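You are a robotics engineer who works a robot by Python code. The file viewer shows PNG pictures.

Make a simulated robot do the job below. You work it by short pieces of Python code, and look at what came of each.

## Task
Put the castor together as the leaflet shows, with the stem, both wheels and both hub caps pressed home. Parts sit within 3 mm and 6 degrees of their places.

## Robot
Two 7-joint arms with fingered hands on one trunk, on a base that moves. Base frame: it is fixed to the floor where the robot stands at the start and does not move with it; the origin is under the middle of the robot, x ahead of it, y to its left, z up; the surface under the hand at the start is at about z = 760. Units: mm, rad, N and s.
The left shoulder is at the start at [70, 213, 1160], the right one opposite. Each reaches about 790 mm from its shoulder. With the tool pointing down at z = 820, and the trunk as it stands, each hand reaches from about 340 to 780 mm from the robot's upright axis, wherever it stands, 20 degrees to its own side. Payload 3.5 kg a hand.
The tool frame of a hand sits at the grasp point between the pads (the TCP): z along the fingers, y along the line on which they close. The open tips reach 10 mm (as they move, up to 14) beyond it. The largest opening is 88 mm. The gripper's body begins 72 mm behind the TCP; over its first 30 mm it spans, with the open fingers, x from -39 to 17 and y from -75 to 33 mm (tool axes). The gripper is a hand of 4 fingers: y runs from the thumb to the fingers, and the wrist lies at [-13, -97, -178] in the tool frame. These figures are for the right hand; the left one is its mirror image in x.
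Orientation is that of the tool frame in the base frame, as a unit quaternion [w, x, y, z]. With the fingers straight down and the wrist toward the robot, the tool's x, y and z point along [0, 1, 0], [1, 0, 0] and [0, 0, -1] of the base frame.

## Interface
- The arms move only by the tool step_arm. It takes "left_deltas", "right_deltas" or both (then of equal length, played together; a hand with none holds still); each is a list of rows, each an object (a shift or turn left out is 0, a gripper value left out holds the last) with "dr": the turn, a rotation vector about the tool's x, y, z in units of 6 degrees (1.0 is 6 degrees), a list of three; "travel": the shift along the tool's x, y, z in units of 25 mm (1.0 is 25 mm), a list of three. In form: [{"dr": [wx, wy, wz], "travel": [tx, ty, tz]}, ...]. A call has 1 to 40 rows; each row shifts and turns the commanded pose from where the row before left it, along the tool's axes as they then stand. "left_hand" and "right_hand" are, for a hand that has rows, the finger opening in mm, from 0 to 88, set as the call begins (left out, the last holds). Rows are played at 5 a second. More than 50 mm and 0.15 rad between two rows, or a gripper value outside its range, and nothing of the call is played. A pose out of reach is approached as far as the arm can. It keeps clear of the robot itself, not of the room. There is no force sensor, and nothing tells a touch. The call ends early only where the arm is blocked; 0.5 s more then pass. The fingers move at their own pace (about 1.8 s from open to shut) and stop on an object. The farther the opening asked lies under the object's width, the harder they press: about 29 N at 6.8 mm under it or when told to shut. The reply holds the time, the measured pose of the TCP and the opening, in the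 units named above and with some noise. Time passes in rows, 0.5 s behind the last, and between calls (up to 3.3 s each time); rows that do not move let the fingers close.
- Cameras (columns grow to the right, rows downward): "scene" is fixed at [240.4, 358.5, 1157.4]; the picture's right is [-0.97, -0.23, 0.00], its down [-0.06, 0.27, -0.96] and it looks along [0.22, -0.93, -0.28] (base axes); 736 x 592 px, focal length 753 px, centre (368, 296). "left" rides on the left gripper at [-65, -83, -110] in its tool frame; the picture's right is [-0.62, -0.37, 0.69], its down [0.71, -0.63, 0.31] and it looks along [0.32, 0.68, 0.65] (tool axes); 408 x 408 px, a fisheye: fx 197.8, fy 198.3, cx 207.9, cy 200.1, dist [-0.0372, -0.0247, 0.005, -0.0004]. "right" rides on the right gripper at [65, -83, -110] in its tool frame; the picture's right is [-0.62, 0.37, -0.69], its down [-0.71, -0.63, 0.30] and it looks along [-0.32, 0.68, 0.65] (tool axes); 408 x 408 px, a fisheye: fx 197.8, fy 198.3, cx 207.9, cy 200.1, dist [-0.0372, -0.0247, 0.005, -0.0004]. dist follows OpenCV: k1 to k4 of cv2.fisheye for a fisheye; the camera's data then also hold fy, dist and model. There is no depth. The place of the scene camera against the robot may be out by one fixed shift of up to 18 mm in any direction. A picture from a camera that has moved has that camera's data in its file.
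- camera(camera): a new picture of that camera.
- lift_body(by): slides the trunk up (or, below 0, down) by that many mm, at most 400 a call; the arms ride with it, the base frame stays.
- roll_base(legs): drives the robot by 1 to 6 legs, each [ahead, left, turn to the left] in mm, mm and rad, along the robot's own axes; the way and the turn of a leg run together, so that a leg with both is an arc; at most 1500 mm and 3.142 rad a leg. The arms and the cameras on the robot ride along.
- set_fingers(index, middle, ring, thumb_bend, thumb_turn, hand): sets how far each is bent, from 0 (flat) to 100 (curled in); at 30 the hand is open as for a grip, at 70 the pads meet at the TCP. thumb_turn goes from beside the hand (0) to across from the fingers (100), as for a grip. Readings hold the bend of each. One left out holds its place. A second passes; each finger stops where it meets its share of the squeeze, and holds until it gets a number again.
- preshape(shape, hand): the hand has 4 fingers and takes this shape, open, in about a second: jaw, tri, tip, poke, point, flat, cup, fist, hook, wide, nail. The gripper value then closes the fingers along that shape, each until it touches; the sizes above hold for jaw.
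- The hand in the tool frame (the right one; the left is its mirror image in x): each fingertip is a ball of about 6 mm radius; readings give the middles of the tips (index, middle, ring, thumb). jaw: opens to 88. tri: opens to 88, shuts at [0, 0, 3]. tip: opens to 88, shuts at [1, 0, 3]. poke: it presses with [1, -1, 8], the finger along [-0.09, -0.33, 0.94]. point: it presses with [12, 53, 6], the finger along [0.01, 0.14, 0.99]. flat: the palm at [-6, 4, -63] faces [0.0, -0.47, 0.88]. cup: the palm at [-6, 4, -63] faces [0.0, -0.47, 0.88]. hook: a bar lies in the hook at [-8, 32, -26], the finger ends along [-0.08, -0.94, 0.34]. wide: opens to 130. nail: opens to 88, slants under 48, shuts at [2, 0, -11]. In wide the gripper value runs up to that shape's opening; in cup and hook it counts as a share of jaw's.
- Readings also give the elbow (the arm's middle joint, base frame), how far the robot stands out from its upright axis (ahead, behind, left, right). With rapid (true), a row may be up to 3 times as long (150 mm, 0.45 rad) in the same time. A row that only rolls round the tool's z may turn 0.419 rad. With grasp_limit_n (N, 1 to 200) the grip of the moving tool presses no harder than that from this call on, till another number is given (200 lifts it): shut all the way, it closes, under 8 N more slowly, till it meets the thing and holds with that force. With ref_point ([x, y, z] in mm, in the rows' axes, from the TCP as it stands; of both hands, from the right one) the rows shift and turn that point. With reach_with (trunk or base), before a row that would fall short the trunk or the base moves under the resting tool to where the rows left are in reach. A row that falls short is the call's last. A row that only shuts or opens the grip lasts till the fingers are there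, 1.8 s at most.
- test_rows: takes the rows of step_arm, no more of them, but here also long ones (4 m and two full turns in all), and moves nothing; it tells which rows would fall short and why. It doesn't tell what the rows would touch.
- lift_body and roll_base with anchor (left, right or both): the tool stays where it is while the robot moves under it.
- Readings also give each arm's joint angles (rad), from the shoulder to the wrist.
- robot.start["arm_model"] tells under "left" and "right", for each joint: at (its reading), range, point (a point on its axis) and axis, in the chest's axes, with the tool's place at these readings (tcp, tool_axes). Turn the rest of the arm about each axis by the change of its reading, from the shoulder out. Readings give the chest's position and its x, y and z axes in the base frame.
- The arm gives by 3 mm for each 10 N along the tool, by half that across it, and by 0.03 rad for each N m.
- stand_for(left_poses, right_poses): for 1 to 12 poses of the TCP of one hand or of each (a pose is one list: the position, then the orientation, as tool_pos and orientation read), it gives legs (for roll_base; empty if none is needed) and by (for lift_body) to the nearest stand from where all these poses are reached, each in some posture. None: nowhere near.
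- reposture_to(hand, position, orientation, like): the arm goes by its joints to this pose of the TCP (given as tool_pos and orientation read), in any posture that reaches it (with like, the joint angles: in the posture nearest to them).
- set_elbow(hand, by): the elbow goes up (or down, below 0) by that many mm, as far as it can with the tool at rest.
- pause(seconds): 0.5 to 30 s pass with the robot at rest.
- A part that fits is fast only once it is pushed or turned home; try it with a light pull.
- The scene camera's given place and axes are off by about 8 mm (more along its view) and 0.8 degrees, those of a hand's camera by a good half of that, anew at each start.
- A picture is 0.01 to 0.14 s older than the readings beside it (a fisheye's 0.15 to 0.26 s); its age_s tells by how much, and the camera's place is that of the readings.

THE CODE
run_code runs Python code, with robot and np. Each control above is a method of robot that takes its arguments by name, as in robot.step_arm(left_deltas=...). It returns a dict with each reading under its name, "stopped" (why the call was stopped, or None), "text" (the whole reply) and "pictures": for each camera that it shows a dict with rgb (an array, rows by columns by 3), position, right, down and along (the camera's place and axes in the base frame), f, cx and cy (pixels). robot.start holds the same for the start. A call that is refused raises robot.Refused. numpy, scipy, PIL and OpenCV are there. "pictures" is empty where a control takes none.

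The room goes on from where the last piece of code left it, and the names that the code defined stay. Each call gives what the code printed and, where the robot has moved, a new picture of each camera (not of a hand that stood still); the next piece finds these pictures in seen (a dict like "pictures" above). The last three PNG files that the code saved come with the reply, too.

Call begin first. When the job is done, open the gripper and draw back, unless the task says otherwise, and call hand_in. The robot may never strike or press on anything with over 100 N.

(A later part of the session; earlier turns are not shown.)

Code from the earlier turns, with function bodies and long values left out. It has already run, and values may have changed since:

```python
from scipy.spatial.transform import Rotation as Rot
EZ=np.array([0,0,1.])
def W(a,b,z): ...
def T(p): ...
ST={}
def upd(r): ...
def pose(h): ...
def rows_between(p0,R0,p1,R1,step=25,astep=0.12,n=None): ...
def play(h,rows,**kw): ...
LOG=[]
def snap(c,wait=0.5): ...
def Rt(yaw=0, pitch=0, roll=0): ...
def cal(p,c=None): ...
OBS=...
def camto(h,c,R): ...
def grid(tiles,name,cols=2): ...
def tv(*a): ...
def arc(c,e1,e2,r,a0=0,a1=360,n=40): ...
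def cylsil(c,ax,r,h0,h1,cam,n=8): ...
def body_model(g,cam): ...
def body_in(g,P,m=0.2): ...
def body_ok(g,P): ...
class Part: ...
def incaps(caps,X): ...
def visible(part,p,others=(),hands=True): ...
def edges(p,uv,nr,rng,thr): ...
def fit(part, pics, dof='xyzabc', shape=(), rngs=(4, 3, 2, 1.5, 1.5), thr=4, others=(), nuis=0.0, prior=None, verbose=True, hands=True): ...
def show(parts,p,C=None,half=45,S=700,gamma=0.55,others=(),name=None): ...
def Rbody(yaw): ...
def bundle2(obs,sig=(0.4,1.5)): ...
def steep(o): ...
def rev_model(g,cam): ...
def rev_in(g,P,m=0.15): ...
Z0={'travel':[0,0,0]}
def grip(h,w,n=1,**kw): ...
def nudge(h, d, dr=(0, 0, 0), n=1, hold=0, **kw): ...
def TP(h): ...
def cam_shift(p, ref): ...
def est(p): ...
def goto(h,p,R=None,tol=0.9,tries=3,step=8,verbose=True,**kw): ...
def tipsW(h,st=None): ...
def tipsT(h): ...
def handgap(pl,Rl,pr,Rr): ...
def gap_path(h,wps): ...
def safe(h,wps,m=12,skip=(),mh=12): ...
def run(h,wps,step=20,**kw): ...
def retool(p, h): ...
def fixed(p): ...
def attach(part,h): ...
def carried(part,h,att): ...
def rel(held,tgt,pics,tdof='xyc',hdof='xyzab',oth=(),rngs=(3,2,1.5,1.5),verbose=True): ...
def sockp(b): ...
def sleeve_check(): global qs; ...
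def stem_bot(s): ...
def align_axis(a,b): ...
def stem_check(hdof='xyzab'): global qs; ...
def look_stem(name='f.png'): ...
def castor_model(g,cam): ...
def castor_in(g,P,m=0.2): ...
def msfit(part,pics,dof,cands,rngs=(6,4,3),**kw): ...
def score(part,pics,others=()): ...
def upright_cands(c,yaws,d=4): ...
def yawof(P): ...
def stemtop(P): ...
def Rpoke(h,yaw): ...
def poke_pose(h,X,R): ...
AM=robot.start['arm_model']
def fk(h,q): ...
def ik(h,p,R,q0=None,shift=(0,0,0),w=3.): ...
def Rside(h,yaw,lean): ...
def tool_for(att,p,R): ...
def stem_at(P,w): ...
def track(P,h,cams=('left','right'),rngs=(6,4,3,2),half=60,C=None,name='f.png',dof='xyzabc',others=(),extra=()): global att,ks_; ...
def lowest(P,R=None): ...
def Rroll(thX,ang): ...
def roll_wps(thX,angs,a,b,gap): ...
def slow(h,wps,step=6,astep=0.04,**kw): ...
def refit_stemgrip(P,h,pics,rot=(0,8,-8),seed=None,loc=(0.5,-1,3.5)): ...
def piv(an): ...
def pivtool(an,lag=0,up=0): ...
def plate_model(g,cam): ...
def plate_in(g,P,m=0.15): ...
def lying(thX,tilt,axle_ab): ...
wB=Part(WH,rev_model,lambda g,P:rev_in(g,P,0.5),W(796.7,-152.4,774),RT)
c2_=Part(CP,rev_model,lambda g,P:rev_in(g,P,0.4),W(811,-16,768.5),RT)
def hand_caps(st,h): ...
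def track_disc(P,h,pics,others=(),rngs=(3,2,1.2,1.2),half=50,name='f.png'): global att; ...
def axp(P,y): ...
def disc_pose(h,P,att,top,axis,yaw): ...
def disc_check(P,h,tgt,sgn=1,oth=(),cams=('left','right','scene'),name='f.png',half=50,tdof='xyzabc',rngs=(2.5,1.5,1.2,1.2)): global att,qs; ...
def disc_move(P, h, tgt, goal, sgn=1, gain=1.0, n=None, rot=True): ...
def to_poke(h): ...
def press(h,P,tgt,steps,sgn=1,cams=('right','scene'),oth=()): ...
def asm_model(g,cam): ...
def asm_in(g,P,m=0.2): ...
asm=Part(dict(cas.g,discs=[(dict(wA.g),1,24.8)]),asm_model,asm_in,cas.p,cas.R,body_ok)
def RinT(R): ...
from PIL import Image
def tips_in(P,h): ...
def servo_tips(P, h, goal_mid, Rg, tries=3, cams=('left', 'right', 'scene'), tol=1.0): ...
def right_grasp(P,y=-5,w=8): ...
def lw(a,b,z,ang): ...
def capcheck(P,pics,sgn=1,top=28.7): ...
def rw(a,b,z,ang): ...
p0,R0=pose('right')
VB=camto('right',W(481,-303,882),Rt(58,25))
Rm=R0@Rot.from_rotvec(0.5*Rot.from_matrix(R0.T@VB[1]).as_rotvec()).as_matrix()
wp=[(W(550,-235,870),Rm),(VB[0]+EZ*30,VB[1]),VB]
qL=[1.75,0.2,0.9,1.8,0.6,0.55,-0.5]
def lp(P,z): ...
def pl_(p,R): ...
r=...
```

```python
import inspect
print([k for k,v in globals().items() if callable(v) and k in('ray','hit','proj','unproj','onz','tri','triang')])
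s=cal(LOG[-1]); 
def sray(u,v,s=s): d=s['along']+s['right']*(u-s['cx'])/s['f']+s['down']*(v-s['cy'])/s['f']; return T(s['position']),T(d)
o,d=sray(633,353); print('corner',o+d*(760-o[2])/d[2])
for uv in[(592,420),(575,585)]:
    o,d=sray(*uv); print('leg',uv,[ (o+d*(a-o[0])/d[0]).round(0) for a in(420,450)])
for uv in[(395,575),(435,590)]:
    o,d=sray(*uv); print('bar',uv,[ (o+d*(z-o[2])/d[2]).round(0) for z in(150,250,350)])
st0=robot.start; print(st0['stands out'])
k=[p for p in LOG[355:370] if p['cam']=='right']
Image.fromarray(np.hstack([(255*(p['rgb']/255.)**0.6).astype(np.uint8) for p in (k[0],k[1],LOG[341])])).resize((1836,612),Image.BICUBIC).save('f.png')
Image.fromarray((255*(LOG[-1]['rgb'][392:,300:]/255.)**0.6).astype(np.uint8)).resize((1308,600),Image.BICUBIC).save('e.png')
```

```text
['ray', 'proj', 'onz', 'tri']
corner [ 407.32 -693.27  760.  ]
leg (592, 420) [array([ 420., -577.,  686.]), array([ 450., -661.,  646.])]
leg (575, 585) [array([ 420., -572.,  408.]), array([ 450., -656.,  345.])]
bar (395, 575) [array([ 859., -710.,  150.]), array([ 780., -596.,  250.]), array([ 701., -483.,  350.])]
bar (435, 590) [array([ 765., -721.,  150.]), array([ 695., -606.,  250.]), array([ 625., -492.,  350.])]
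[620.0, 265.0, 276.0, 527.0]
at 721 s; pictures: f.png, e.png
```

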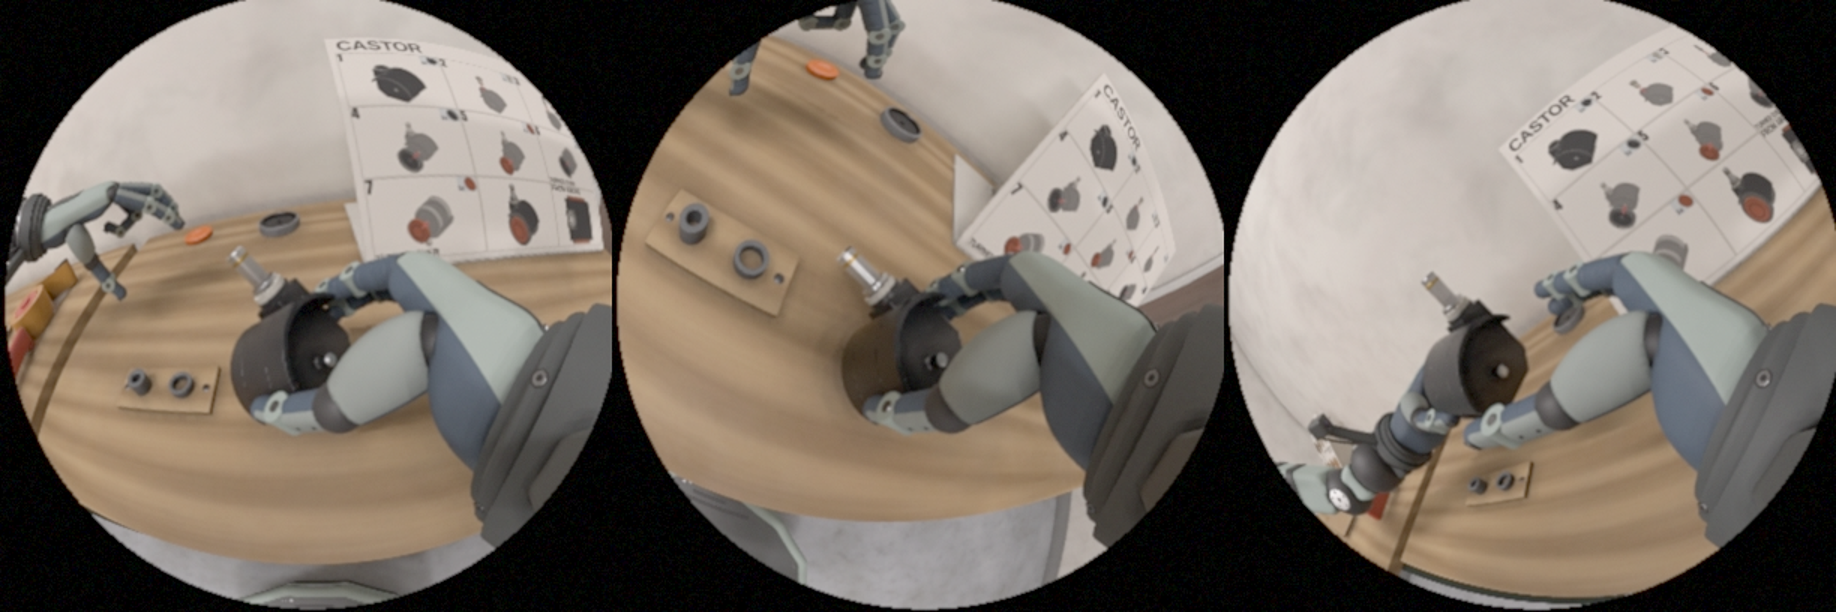

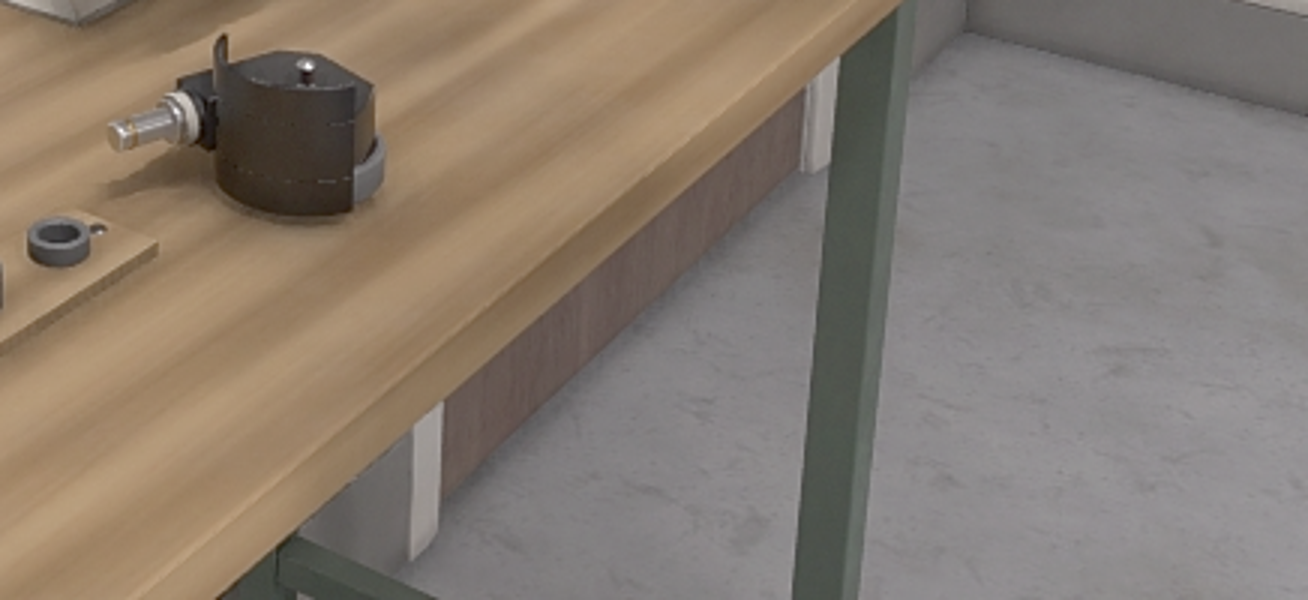

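```python
print(ik('left',*pose('left'),shift=(85,-110,0)),ik('right',*pose('right'),shift=(85,-110,0)))
r=upd(robot.roll_base(legs=[[85,-110,0]],anchor='both')); print(r['text'][:300])
print(TP('left'),TP('right'),T(np.array(ST['robot x, y, heading'][:2]+[0])),ST['robot x, y, heading'],ST['left_joint angles'],ST['right_joint angles'])
track(asm,None,cams=('left','right','scene'),rngs=(6,4,3,2),half=60,name='e.png',C=W(500,-200,790))
```

```text
{'err': 0.0, 'q': array([ 1.85,  0.85,  0.31,  1.77, -0.56, -0.16, -1.64]), 'margin': 0.75, 'elbow': array([ 311.06,  299.99, 1185.4 ])} {'err': 0.0, 'q': array([ 1.64,  0.47,  0.59,  1.85, -0.48,  0.3 , -1.6 ]), 'margin': 0.67, 'elbow': array([ 388.78, -458.82, 1151.7 ])}
clock: 724.1
left_tool_pos: [549.7, -295.4, 839.1]
left_orientation: [0.216, 0.972, 0.095, 0.019]
left_gripper_width: 76.3
left_shape: tri
left_bend: [36.0, 36.0, 95.0, 35.0, 98.0]
left_fingertips: [[-7.2, 43.4, 2.3], [7.3, 44.3, 3.1], [20.8, -6.0, -47.3], [0.0, -44.2, 3.7]]
left_joint angles: [1.84
[621.71 -53.88 839.1 ] [ 601.62 -237.28  817.  ] [ 129.71 -241.27    0.  ] [23.7, -272.9, -0.397] [1.841, 0.96, 0.456, 1.82, -0.396, -0.182, -1.714] [1.721, 0.41, 0.492, 1.881, -0.543, 0.342, -1.536]
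fit T [ 498.55 -200.36  789.54] moved [ 0.23 -0.6   0.56] turn [-0.08  0.17  0.24] sd [0.37 0.38 0.37 0.13 0.14 0.18] n 739 med|r| 0.24 {}
X [ 0.95 -0.32  0.01] Y [ 0.   -0.02 -1.  ] Z [ 0.32  0.95 -0.02] score 0.60
at 725 s; pictures: scene, e.png
```

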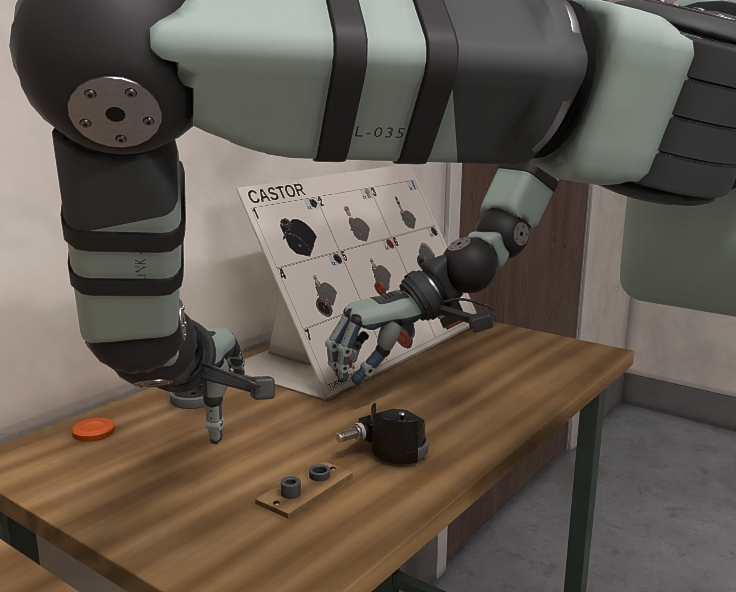

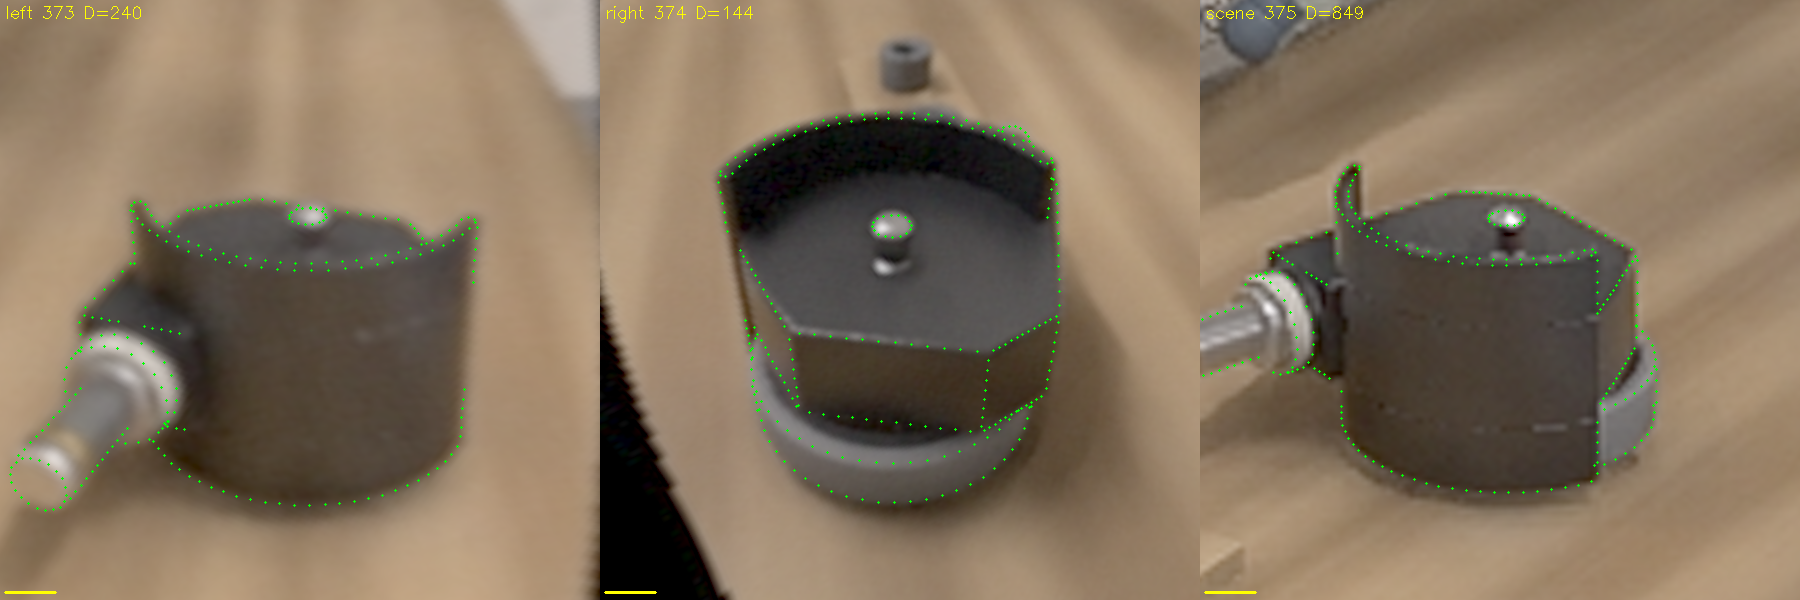

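```python
upd(robot.preshape(shape='tip',hand='left')); grip('left',76,n=3)
Rw=Rt(-28)
pw=lp(wB,773.6+55)
wp=[(W(680,-70,860),Rt(-40,10)),(pw,Rw)]
if safe('left',wp):
    run('left',wp)
    pics=[snap('left'),snap('scene',0),snap('right',0)]
    print(wB.g,T(wB.p),T(wB.R[:,2]))
    fit(wB,pics,dof='xy',rngs=(4,2.5,1.5)); fit(wB,pics,dof='xyz',rngs=(1.5,1.2),nuis=1)
    grid([show(wB,fixed(k),half=50,S=600) for k in pics],'f.png',3)
```

```text
left ask 76 width 78.0 tips [[-0.1, 43.8, 3.0], [7.8, -3.1, -40.0], [20.8, -6.0, -47.3], [-0.3, -43.9, 2.4]] [35.0, 93.0, 95.0, 33.0, 98.0]
OK [array([680., -70., 860.]), array([ 797.25, -152.48,  828.6 ])] [(50.6, 'holder', 3), (29.8, 'wall', 8)] [(103.5, 4, 4), (69.0, 15, 8)] every row is in reach
left at T [ 796.6  -154.29  828.4 ] err [0.65 1.81 0.2 ] [0.25 0.07 0.16] w 77.6 j [1.698, 0.161, 0.686, 1.009, 0.274, -0.157, -0.871] elbow [ 491.86    0.38 1172.2 ]
{'r': 30.0, 't': 13, 'rr': np.float64(25.670864606748204), 'd': 4.6, 'rb': 3.5, 'f': 1.0, 'cyl': <function <lambda> at 0x7f41cba5d3a0>, 'circ': <function <lambda> at 0x7f41cba5e980>, 'void': <function <lambda> at 0x7f41cba5dee0>} [ 797.25 -152.48  773.6 ] [0. 0. 1.]
fit T [ 795.39 -151.91  773.6 ] moved [-1.86  0.58  0.  ] turn [0. 0. 0.] sd [0.1 0.1] n 333 med|r| 0.36 {}
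fit T [ 794.32 -152.01  775.03] moved [-1.07 -0.1   1.43] turn [0. 0. 0.] sd [0.54 0.53 0.56] n 318 med|r| 0.28 {}
at 731 s; pictures: scene, left, f.png
```

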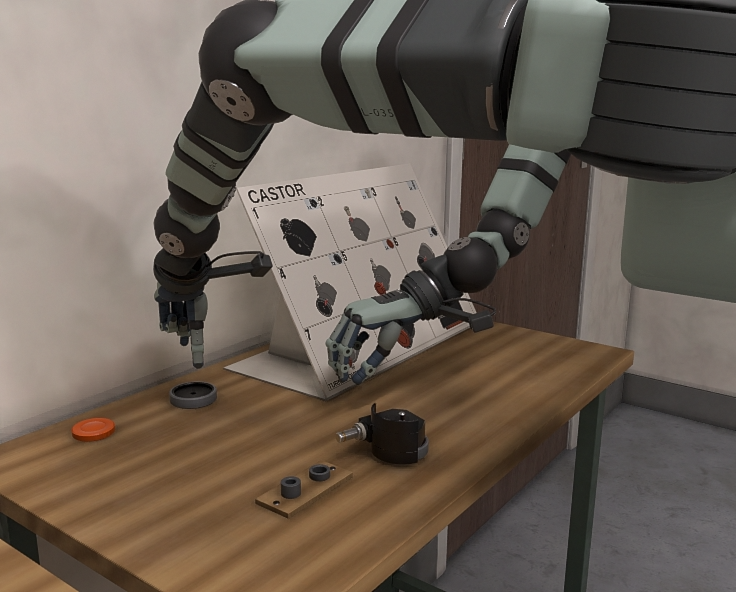

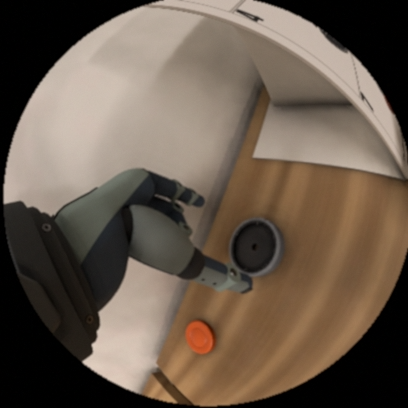

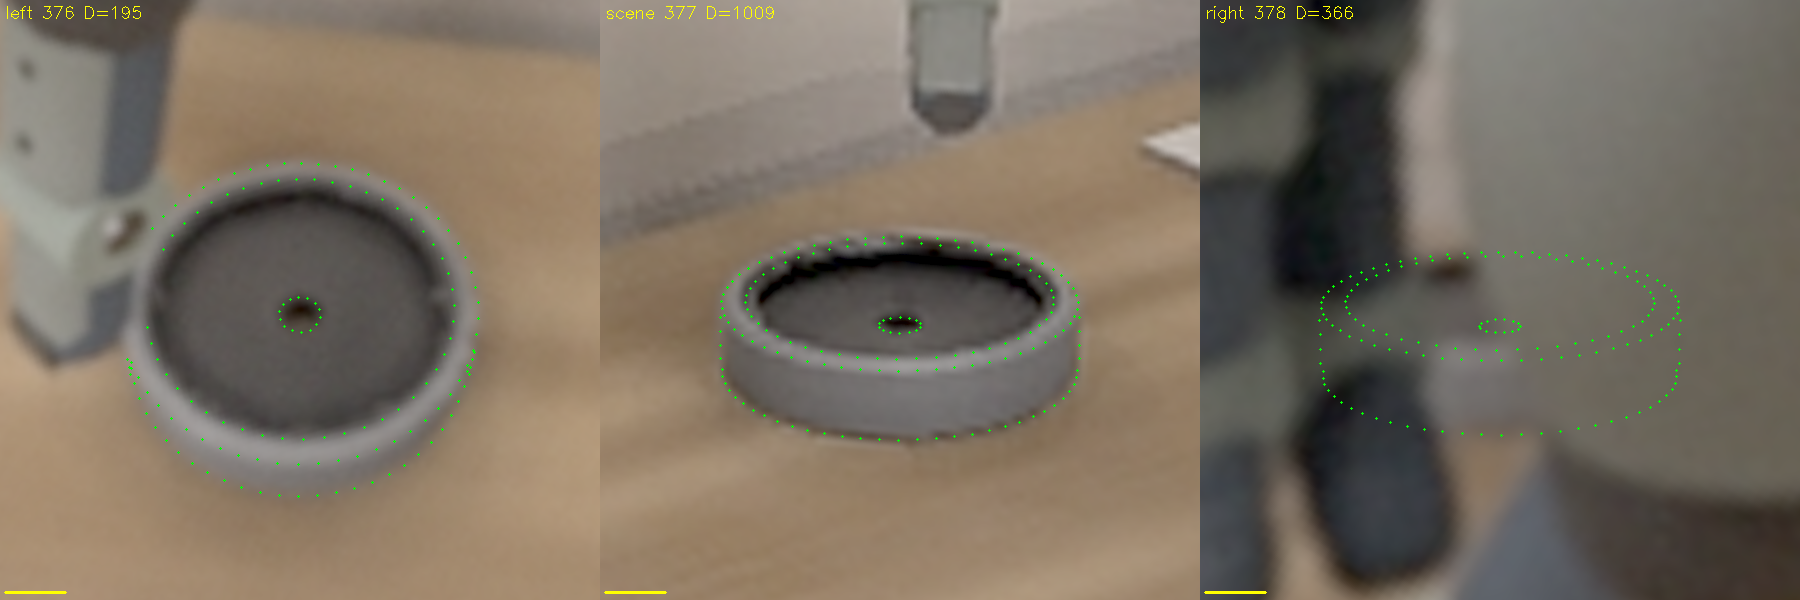

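```python
def rel_disc(P,h,name='f.png',cams=('scene',),rngs=(3,2,1.2)):
    # pose of a disc lying on the table, in the hand's reading frame (hand camera leads)
    pics=[snap(h)]+[snap(c,0) for c in cams]
    fit(P,pics,dof='xyz',rngs=rngs[:2],verbose=False); fit(P,pics,dof='xyz',rngs=rngs[2:],nuis=1,verbose=False)
    grid([show(P,fixed(k),half=50,S=600) for k in pics],name,len(pics))
    Q=P.copy(); fit(Q,pics[:1],dof='xyz',rngs=(2,1.2),verbose=False)
    p,R=pose(h); print('T',T(P.p),'in tool',R.T@(P.p-p),'hand cam only',R.T@(Q.p-p),'TCP',TP(h),ST[h+'_fingertips'][0],ST[h+'_fingertips'][3]); return R.T@(P.p-p),R.T@(Q.p-p)
goto('left',wB.p+EZ*14,Rw,step=7)
e,e2=rel_disc(wB,'left','e.png')
p0,R0=pose('left'); m=(e+e2)/2
play('left',rows_between(p0,R0,p0+R0@(m-np.array([0,0,-0.5])),Rw,step=3)+[Z0,Z0])
e,e2=rel_disc(wB,'left')
```

```text
left at T [ 794.82 -151.68  788.5 ] err [-0.5  -0.33  0.53] [-0.16  0.01  0.06] w 77.5 j [1.6, 0.133, 0.66, 0.927, 0.225, -0.14, -0.881]
T [ 795.21 -152.59  773.63] in tool [-0.7   0.64 15.07] hand cam only [-1.33 -0.27 13.19] TCP [ 794.95 -151.74  788.7 ] [-0.1, 43.8, 3.0] [-0.3, -43.9, 2.4]
T [ 796.82 -153.25  772.24] in tool [0.74 4.48 3.2 ] hand cam only [0.77 4.54 3.25] TCP [ 792.48 -151.82  775.4 ] [-0.1, 43.8, 3.0] [-0.3, -43.9, 2.4]
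at 737 s; pictures: scene, left, e.png, f.png
```

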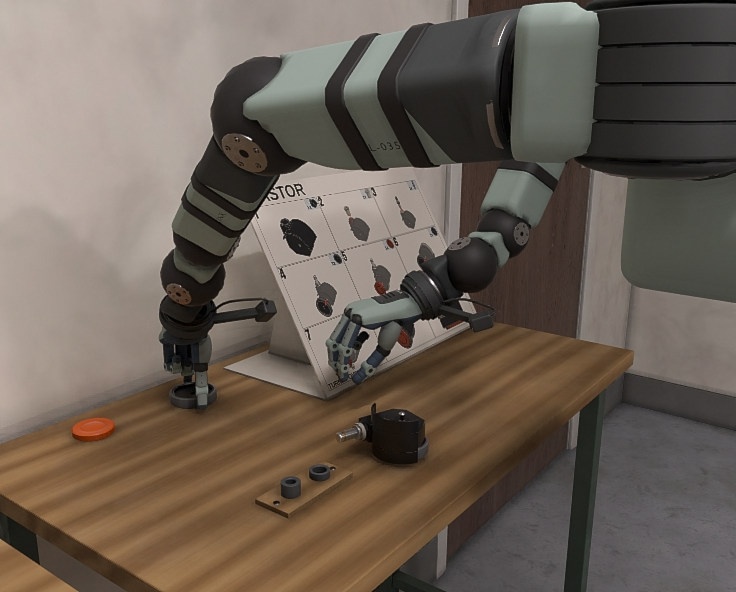

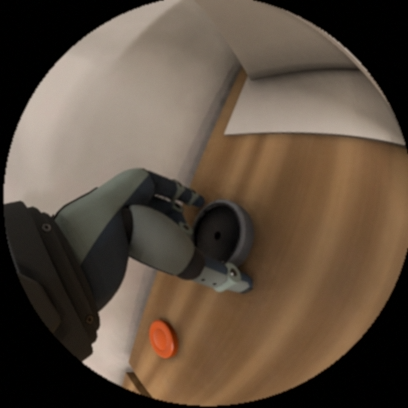

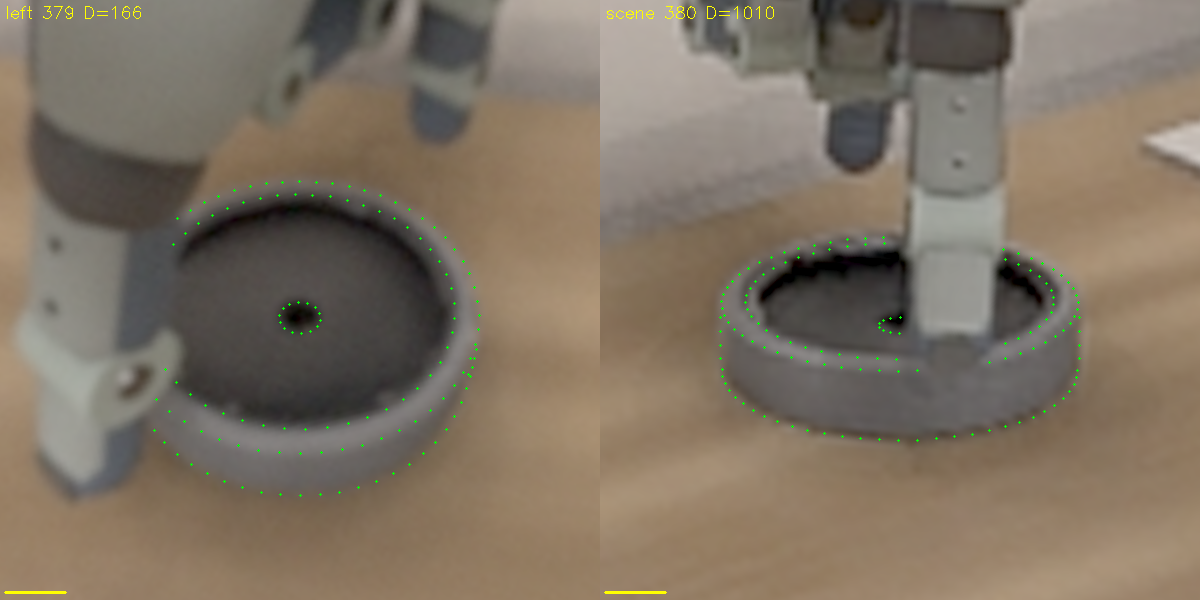

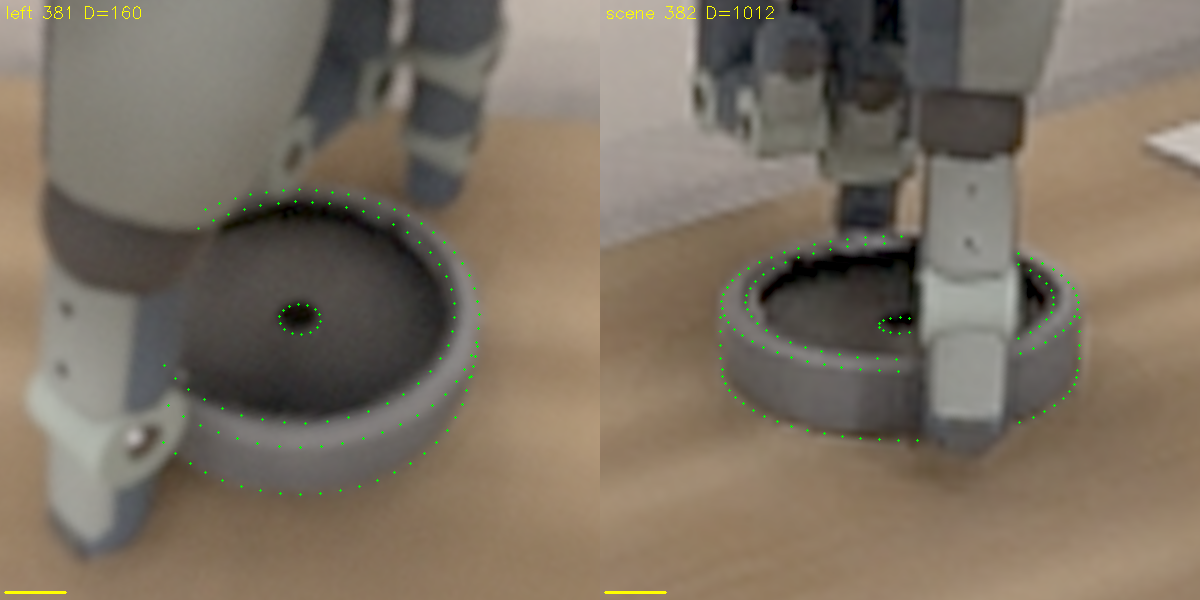

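```python
wB.p=W(795.3,-152.4,773.6)
nudge('left',(2.6,-0.6,-2.6),n=2,hold=2)
pics=[snap('left'),snap('scene',0)]
Q=wB.copy(); fit(Q,pics[:1],dof='xy',rngs=(2.5,1.5,1.2)); p,R=pose('left'); e=R.T@(Q.p-p); print('in tool',e,TP('left'))
if np.linalg.norm(e[:2])>1.5 or abs(e[2]+1)>1.3:
    play('left',rows_between(p,R,p+R@(0.8*(e-np.array([0,0,-1]))),R,n=1)+[Z0,Z0])
    pics=[snap('left'),snap('scene',0)]
    Q=wB.copy(); fit(Q,pics[:1],dof='xy',rngs=(2.5,1.5,1.2)); p,R=pose('left'); e=R.T@(Q.p-p); print('in tool',e,TP('left'))
grid([show(Q,k,half=50,S=600) for k in pics],'e.png',2)
if np.linalg.norm(e[:2])<2.5 and abs(e[2]+1)<2:
    grip('left',50,n=10,grasp_limit_n=7); grip('left',46,n=3,grasp_limit_n=10)
    att=attach(wB,'left'); att=(np.array([0,0,e[2]]),att[1])
    nudge('left',(0,0,20),n=6,hold=1)
    track_disc(wB,'left',[snap('left'),snap('scene',0)])
```

```text
fit T [ 795.51 -152.1   773.6 ] moved [0.21 0.3  0.  ] turn [0. 0. 0.] sd [0.12 0.13] n 93 med|r| 0.29 {}
in tool [ 0.57 -1.39 -0.51] [ 796.48 -153.26  773.1 ]
fit T [ 794.91 -152.86  773.6 ] moved [-0.39 -0.46  0.  ] turn [0. 0. 0.] sd [0.12 0.13] n 85 med|r| 0.29 {}
in tool [-0.48  0.15 -1.3 ] [ 795.   -152.37  772.3 ]
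left ask 50 width 57.9 tips [[0.5, 32.3, 4.6], [7.7, -1.8, -49.0], [20.5, -4.4, -54.7], [-0.4, -35.9, 3.3]] [46.0, 100.0, 100.0, 42.0, 100.0]
left ask 46 width 58.0 tips [[0.5, 32.3, 4.6], [7.7, -1.8, -49.0], [20.5, -4.4, -54.7], [0.5, -34.8, 2.9]] [46.0, 100.0, 100.0, 42.0, 100.0]
fit T [ 794.45 -152.5   790.44] moved [-0.93  0.05  0.82] turn [-0.91  0.42 -0.  ] sd [0.67 0.51 0.75 0.4  0.34] n 211 med|r| 0.25 {}
axis [-0.02  0.01  1.  ] in tool [ 0.12 -1.83  0.04] [ 0.01 -0.01 -1.  ] 58.0 [[0.5, 32.3, 4.6], [7.7, -1.8, -49.0], [20.5, -4.4, -54.7], [0.5, -34.8, 2.9]]
at 745 s; pictures: scene, left, e.png, f.png
```

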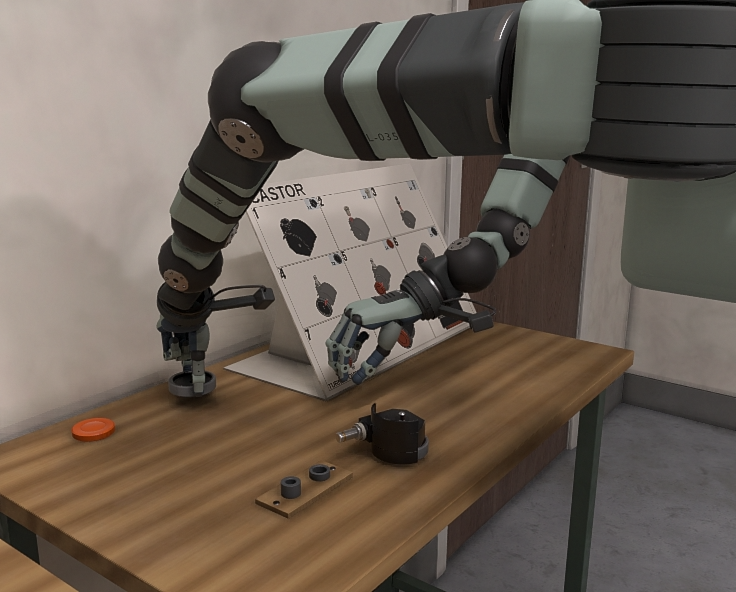

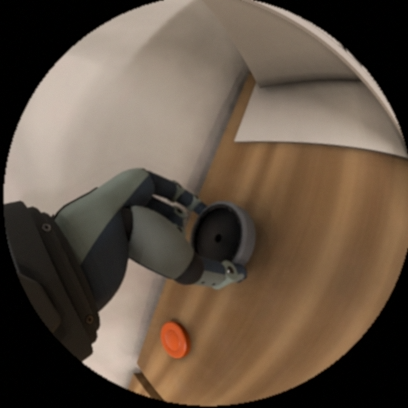

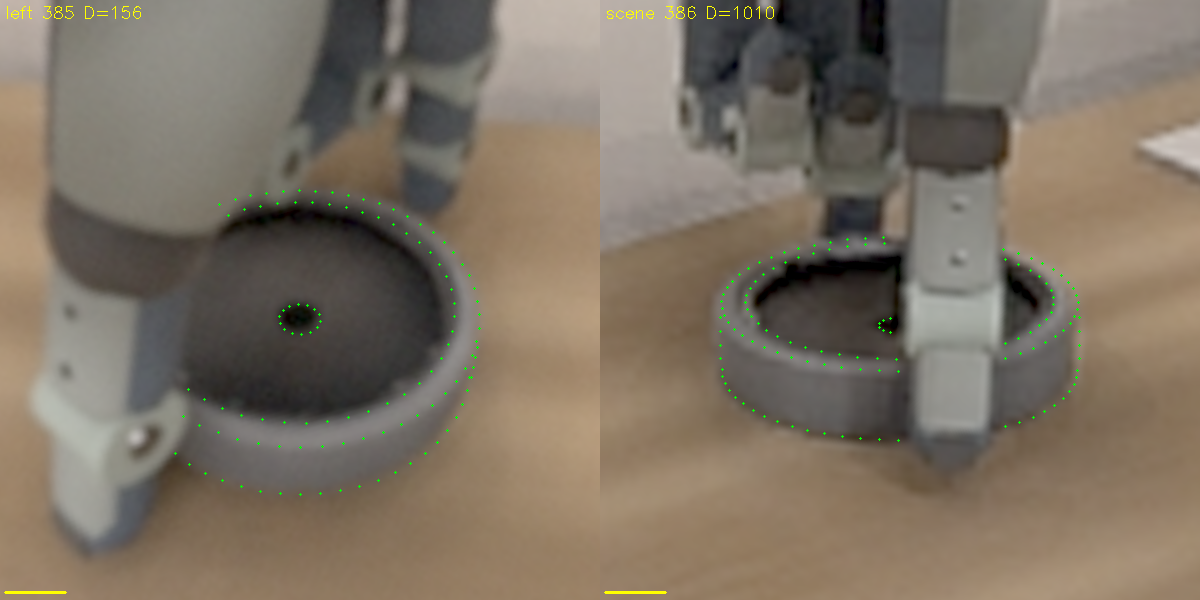

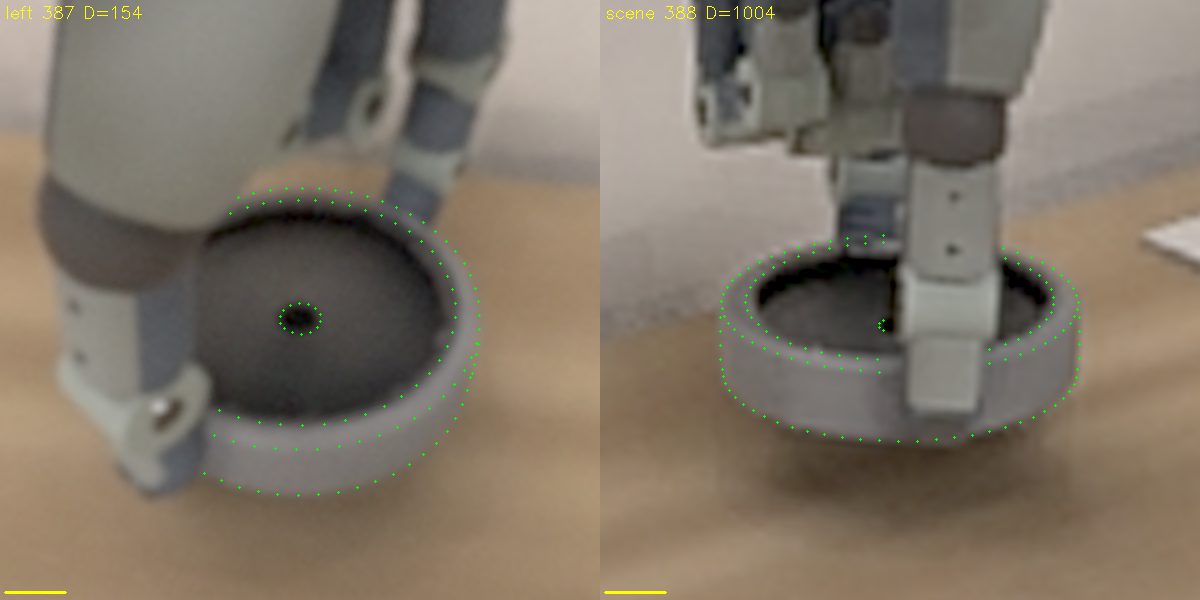

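```python
OBS.pop('wB',None)
thX=np.degrees(np.arctan2(T(asm.R[:,0])[1],T(asm.R[:,0])[0])); yawB=thX+13; print(thX,yawB)
up=-asm.R[:,1]
tgtp=disc_pose('left',wB,att,axp(asm,-(45+13)),up,yawB)
wp=[(W(770,-125,850),Rt(-25)),(W(640,-85,865),Rt(-18)),(W(520,-140,868),Rt(-10)),(tgtp[0]+EZ*15,tgtp[1]),tgtp]
if safe('left',wp,skip=('body','stem'),mh=10):
    run('left',wp,step=15)
    e,ax=disc_check(wB,'left',asm,sgn=-1,rngs=(4,2.5,1.5,1.2))
```

```text
-18.466775633540575 -5.466775633540575
OK [array([ 770., -125.,  850.]), array([640., -85., 865.]), array([ 520., -140.,  868.]), array([ 500.24, -199.64,  862.56]), array([ 500.24, -199.64,  847.56])] [(19.2, 'table', 0), (57.2, 'wall', 8), (76.0, 'holder', 3), (80.9, 'holder', 0), (75.6, 'table', 0)] [(44.2, 15, 8), (86.8, 15, 4), (50.8, 4, 4), (27.2, 4, 5), (26.9, 4, 5)] every row is in reach
left at T [ 500.13 -198.57  849.4 ] err [ 0.11 -1.07 -1.84] [ 0.27 -0.57  0.4 ] w 57.7 j [2.046, -0.086, 0.836, 2.325, 1.035, 0.642, 0.632] elbow [ 465.83  -75.18 1270.8 ]
bottom in body [ -0.6  -47.35   2.69] tilt deg [1.04 0.03] body [ 498.78 -200.38  790.47] [0.   0.01 1.  ] sc 0.50 0.43 in tool [ 1.43 -0.62 -1.19] TCP [ 499.74 -198.41  849.6 ]
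at 752 s; pictures: scene, left, f.png
```

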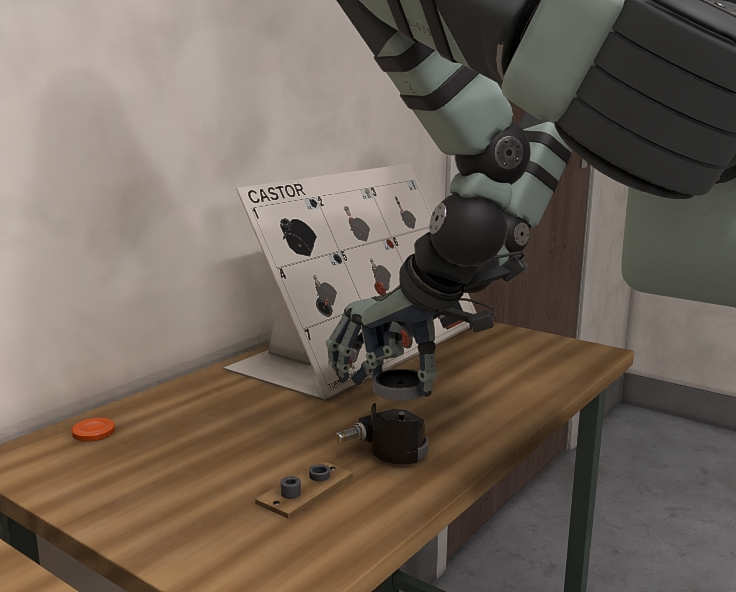

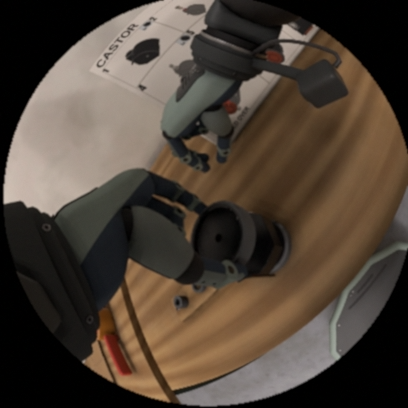

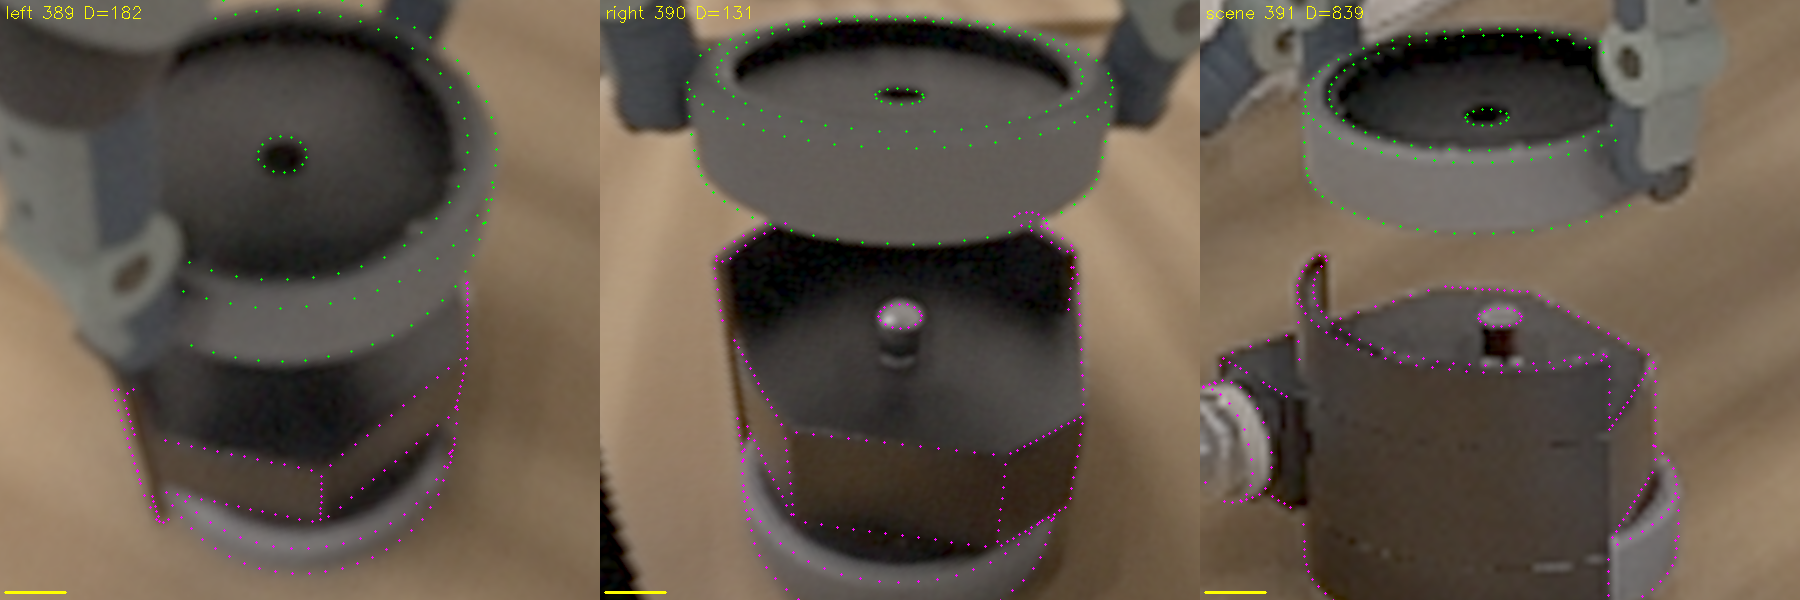

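```python
def servo_disc(P,goal,tol=0.7,tries=5,toly=1.2,sgn=-1,gain=0.8):
    global e,ax
    for i in range(tries):
        d=np.array(goal)-e
        if i>0 and np.hypot(d[0],d[2])<tol and abs(d[1])<toly: return True
        big=np.linalg.norm(d)>3
        r=disc_move(P,'left',asm,goal,sgn=sgn,gain=1.0 if big else gain,rot=bool(np.degrees(np.hypot(ax[0],ax[2]))>1.2))
        if r.get('stopped'): return False
        e,ax=disc_check(P,'left',asm,sgn=sgn)
    d=np.array(goal)-e
    return bool(np.hypot(d[0],d[2])<tol and abs(d[1])<toly)
print(servo_disc(wB,(0,-28,-0.4)))
```

```text
bottom in body [ -0.41 -28.    -1.19] tilt deg [1.71 0.57] body [ 498.7  -199.98  790.51] [0.   0.01 1.  ] sc 0.45 0.45 in tool [ 1.84 -0.43 -1.33] TCP [ 498.65 -202.47  830.2 ]
bottom in body [  0.49 -27.69   1.04] tilt deg [ 0.22 -0.08] body [ 498.28 -200.63  790.97] [0.   0.01 1.  ] sc 0.45 0.45 in tool [ 0.99 -0.95 -2.67] TCP [ 500.06 -200.67  829.  ]
bottom in body [ -0.1  -27.47  -0.67] tilt deg [ 0.28 -0.18] body [ 498.56 -201.25  791.38] [0.   0.01 1.  ] sc 0.44 0.43 in tool [-0.06 -1.06 -3.17] TCP [ 499.51 -201.67  828.7 ]
True
at 757 s; pictures: scene, left, f.png
```

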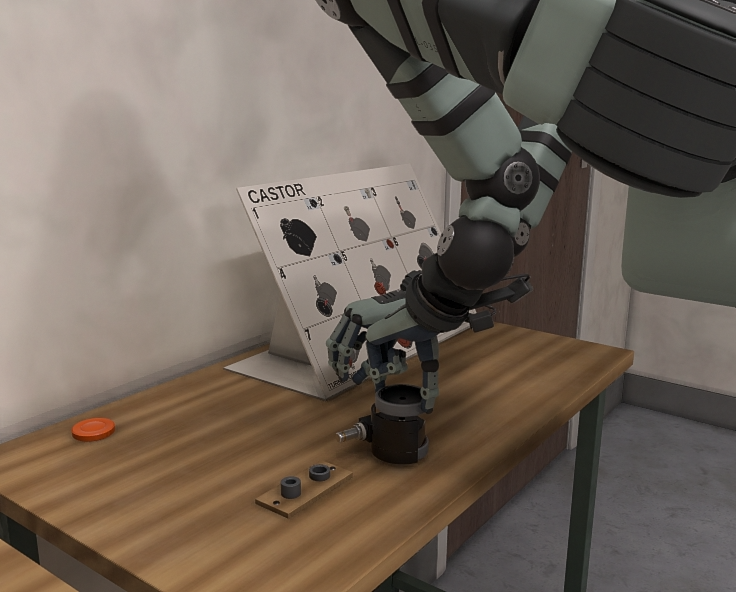

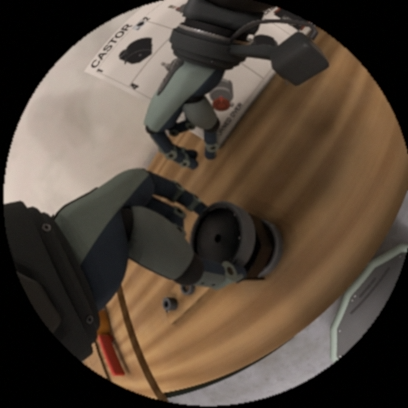

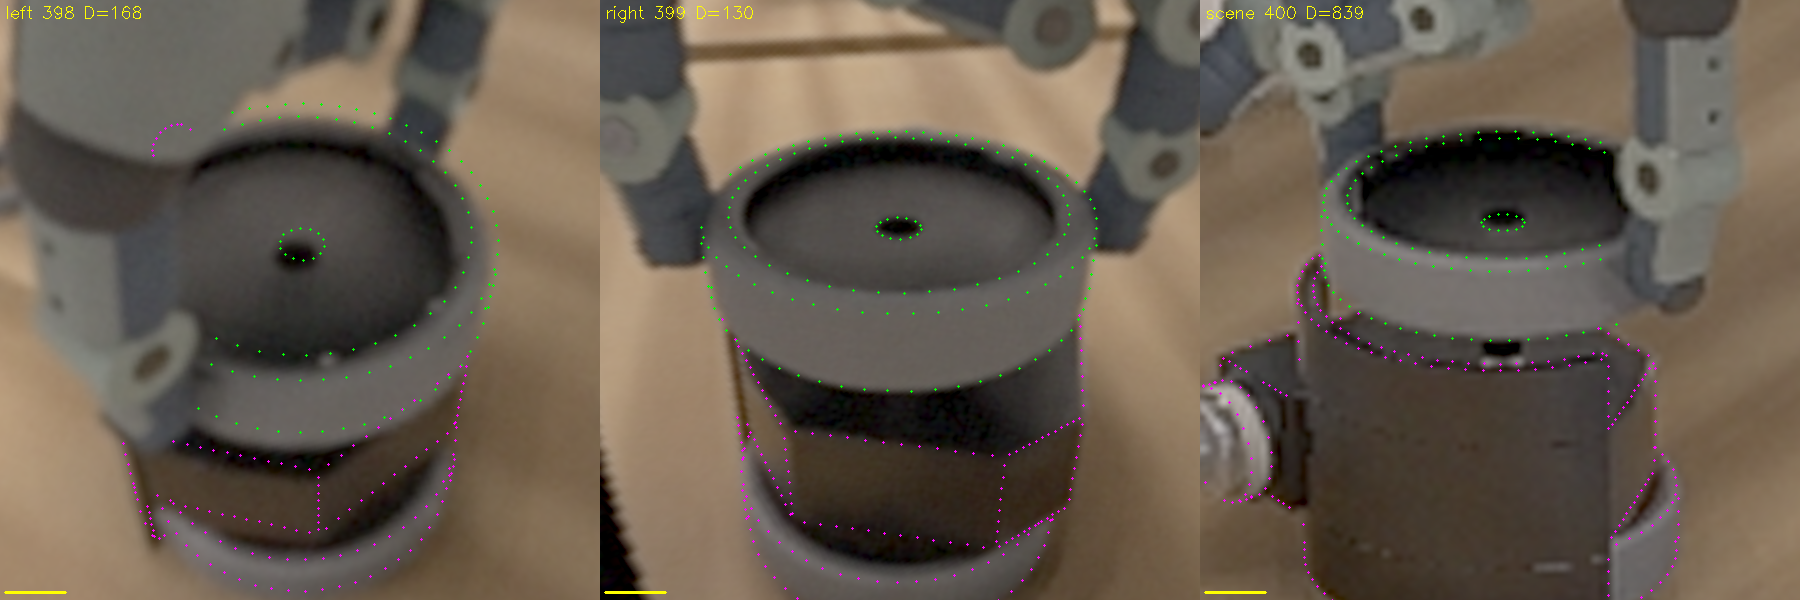

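```python
asm.p=W(498.3,-200,789.3)
att=(np.array([0.8,-1.2,-0.6]),att[1])
e,ax=disc_check(wB,'left',asm,sgn=-1,cams=('right','scene'),name='e.png')
e,ax=disc_check(wB,'left',asm,sgn=-1,cams=('right','scene'),name=None)
pics=[snap('left',0),LOG[-3],LOG[-2]]
grid([show([wB,asm],k,C=axp(asm,-22),half=50,S=600) for k in pics],'f.png',3)
```

```text
bottom in body [  0.04 -24.91  -0.39] tilt deg [ 3.6  -4.79] body [ 498.77 -200.68  790.98] [0.   0.01 1.  ] sc 0.52 0.31 in tool [-0.28 -0.22 -0.14] TCP [ 499.51 -201.67  828.7 ]
bottom in body [  0.01 -24.67  -0.21] tilt deg [ 4.85 -5.78] body [ 498.73 -200.67  790.89] [0.   0.01 1.  ] sc 0.50 0.31 in tool [-0.55 -0.05  0.25] TCP [ 499.47 -201.58  828.7 ]
at 758 s; pictures: scene, e.png, f.png
```

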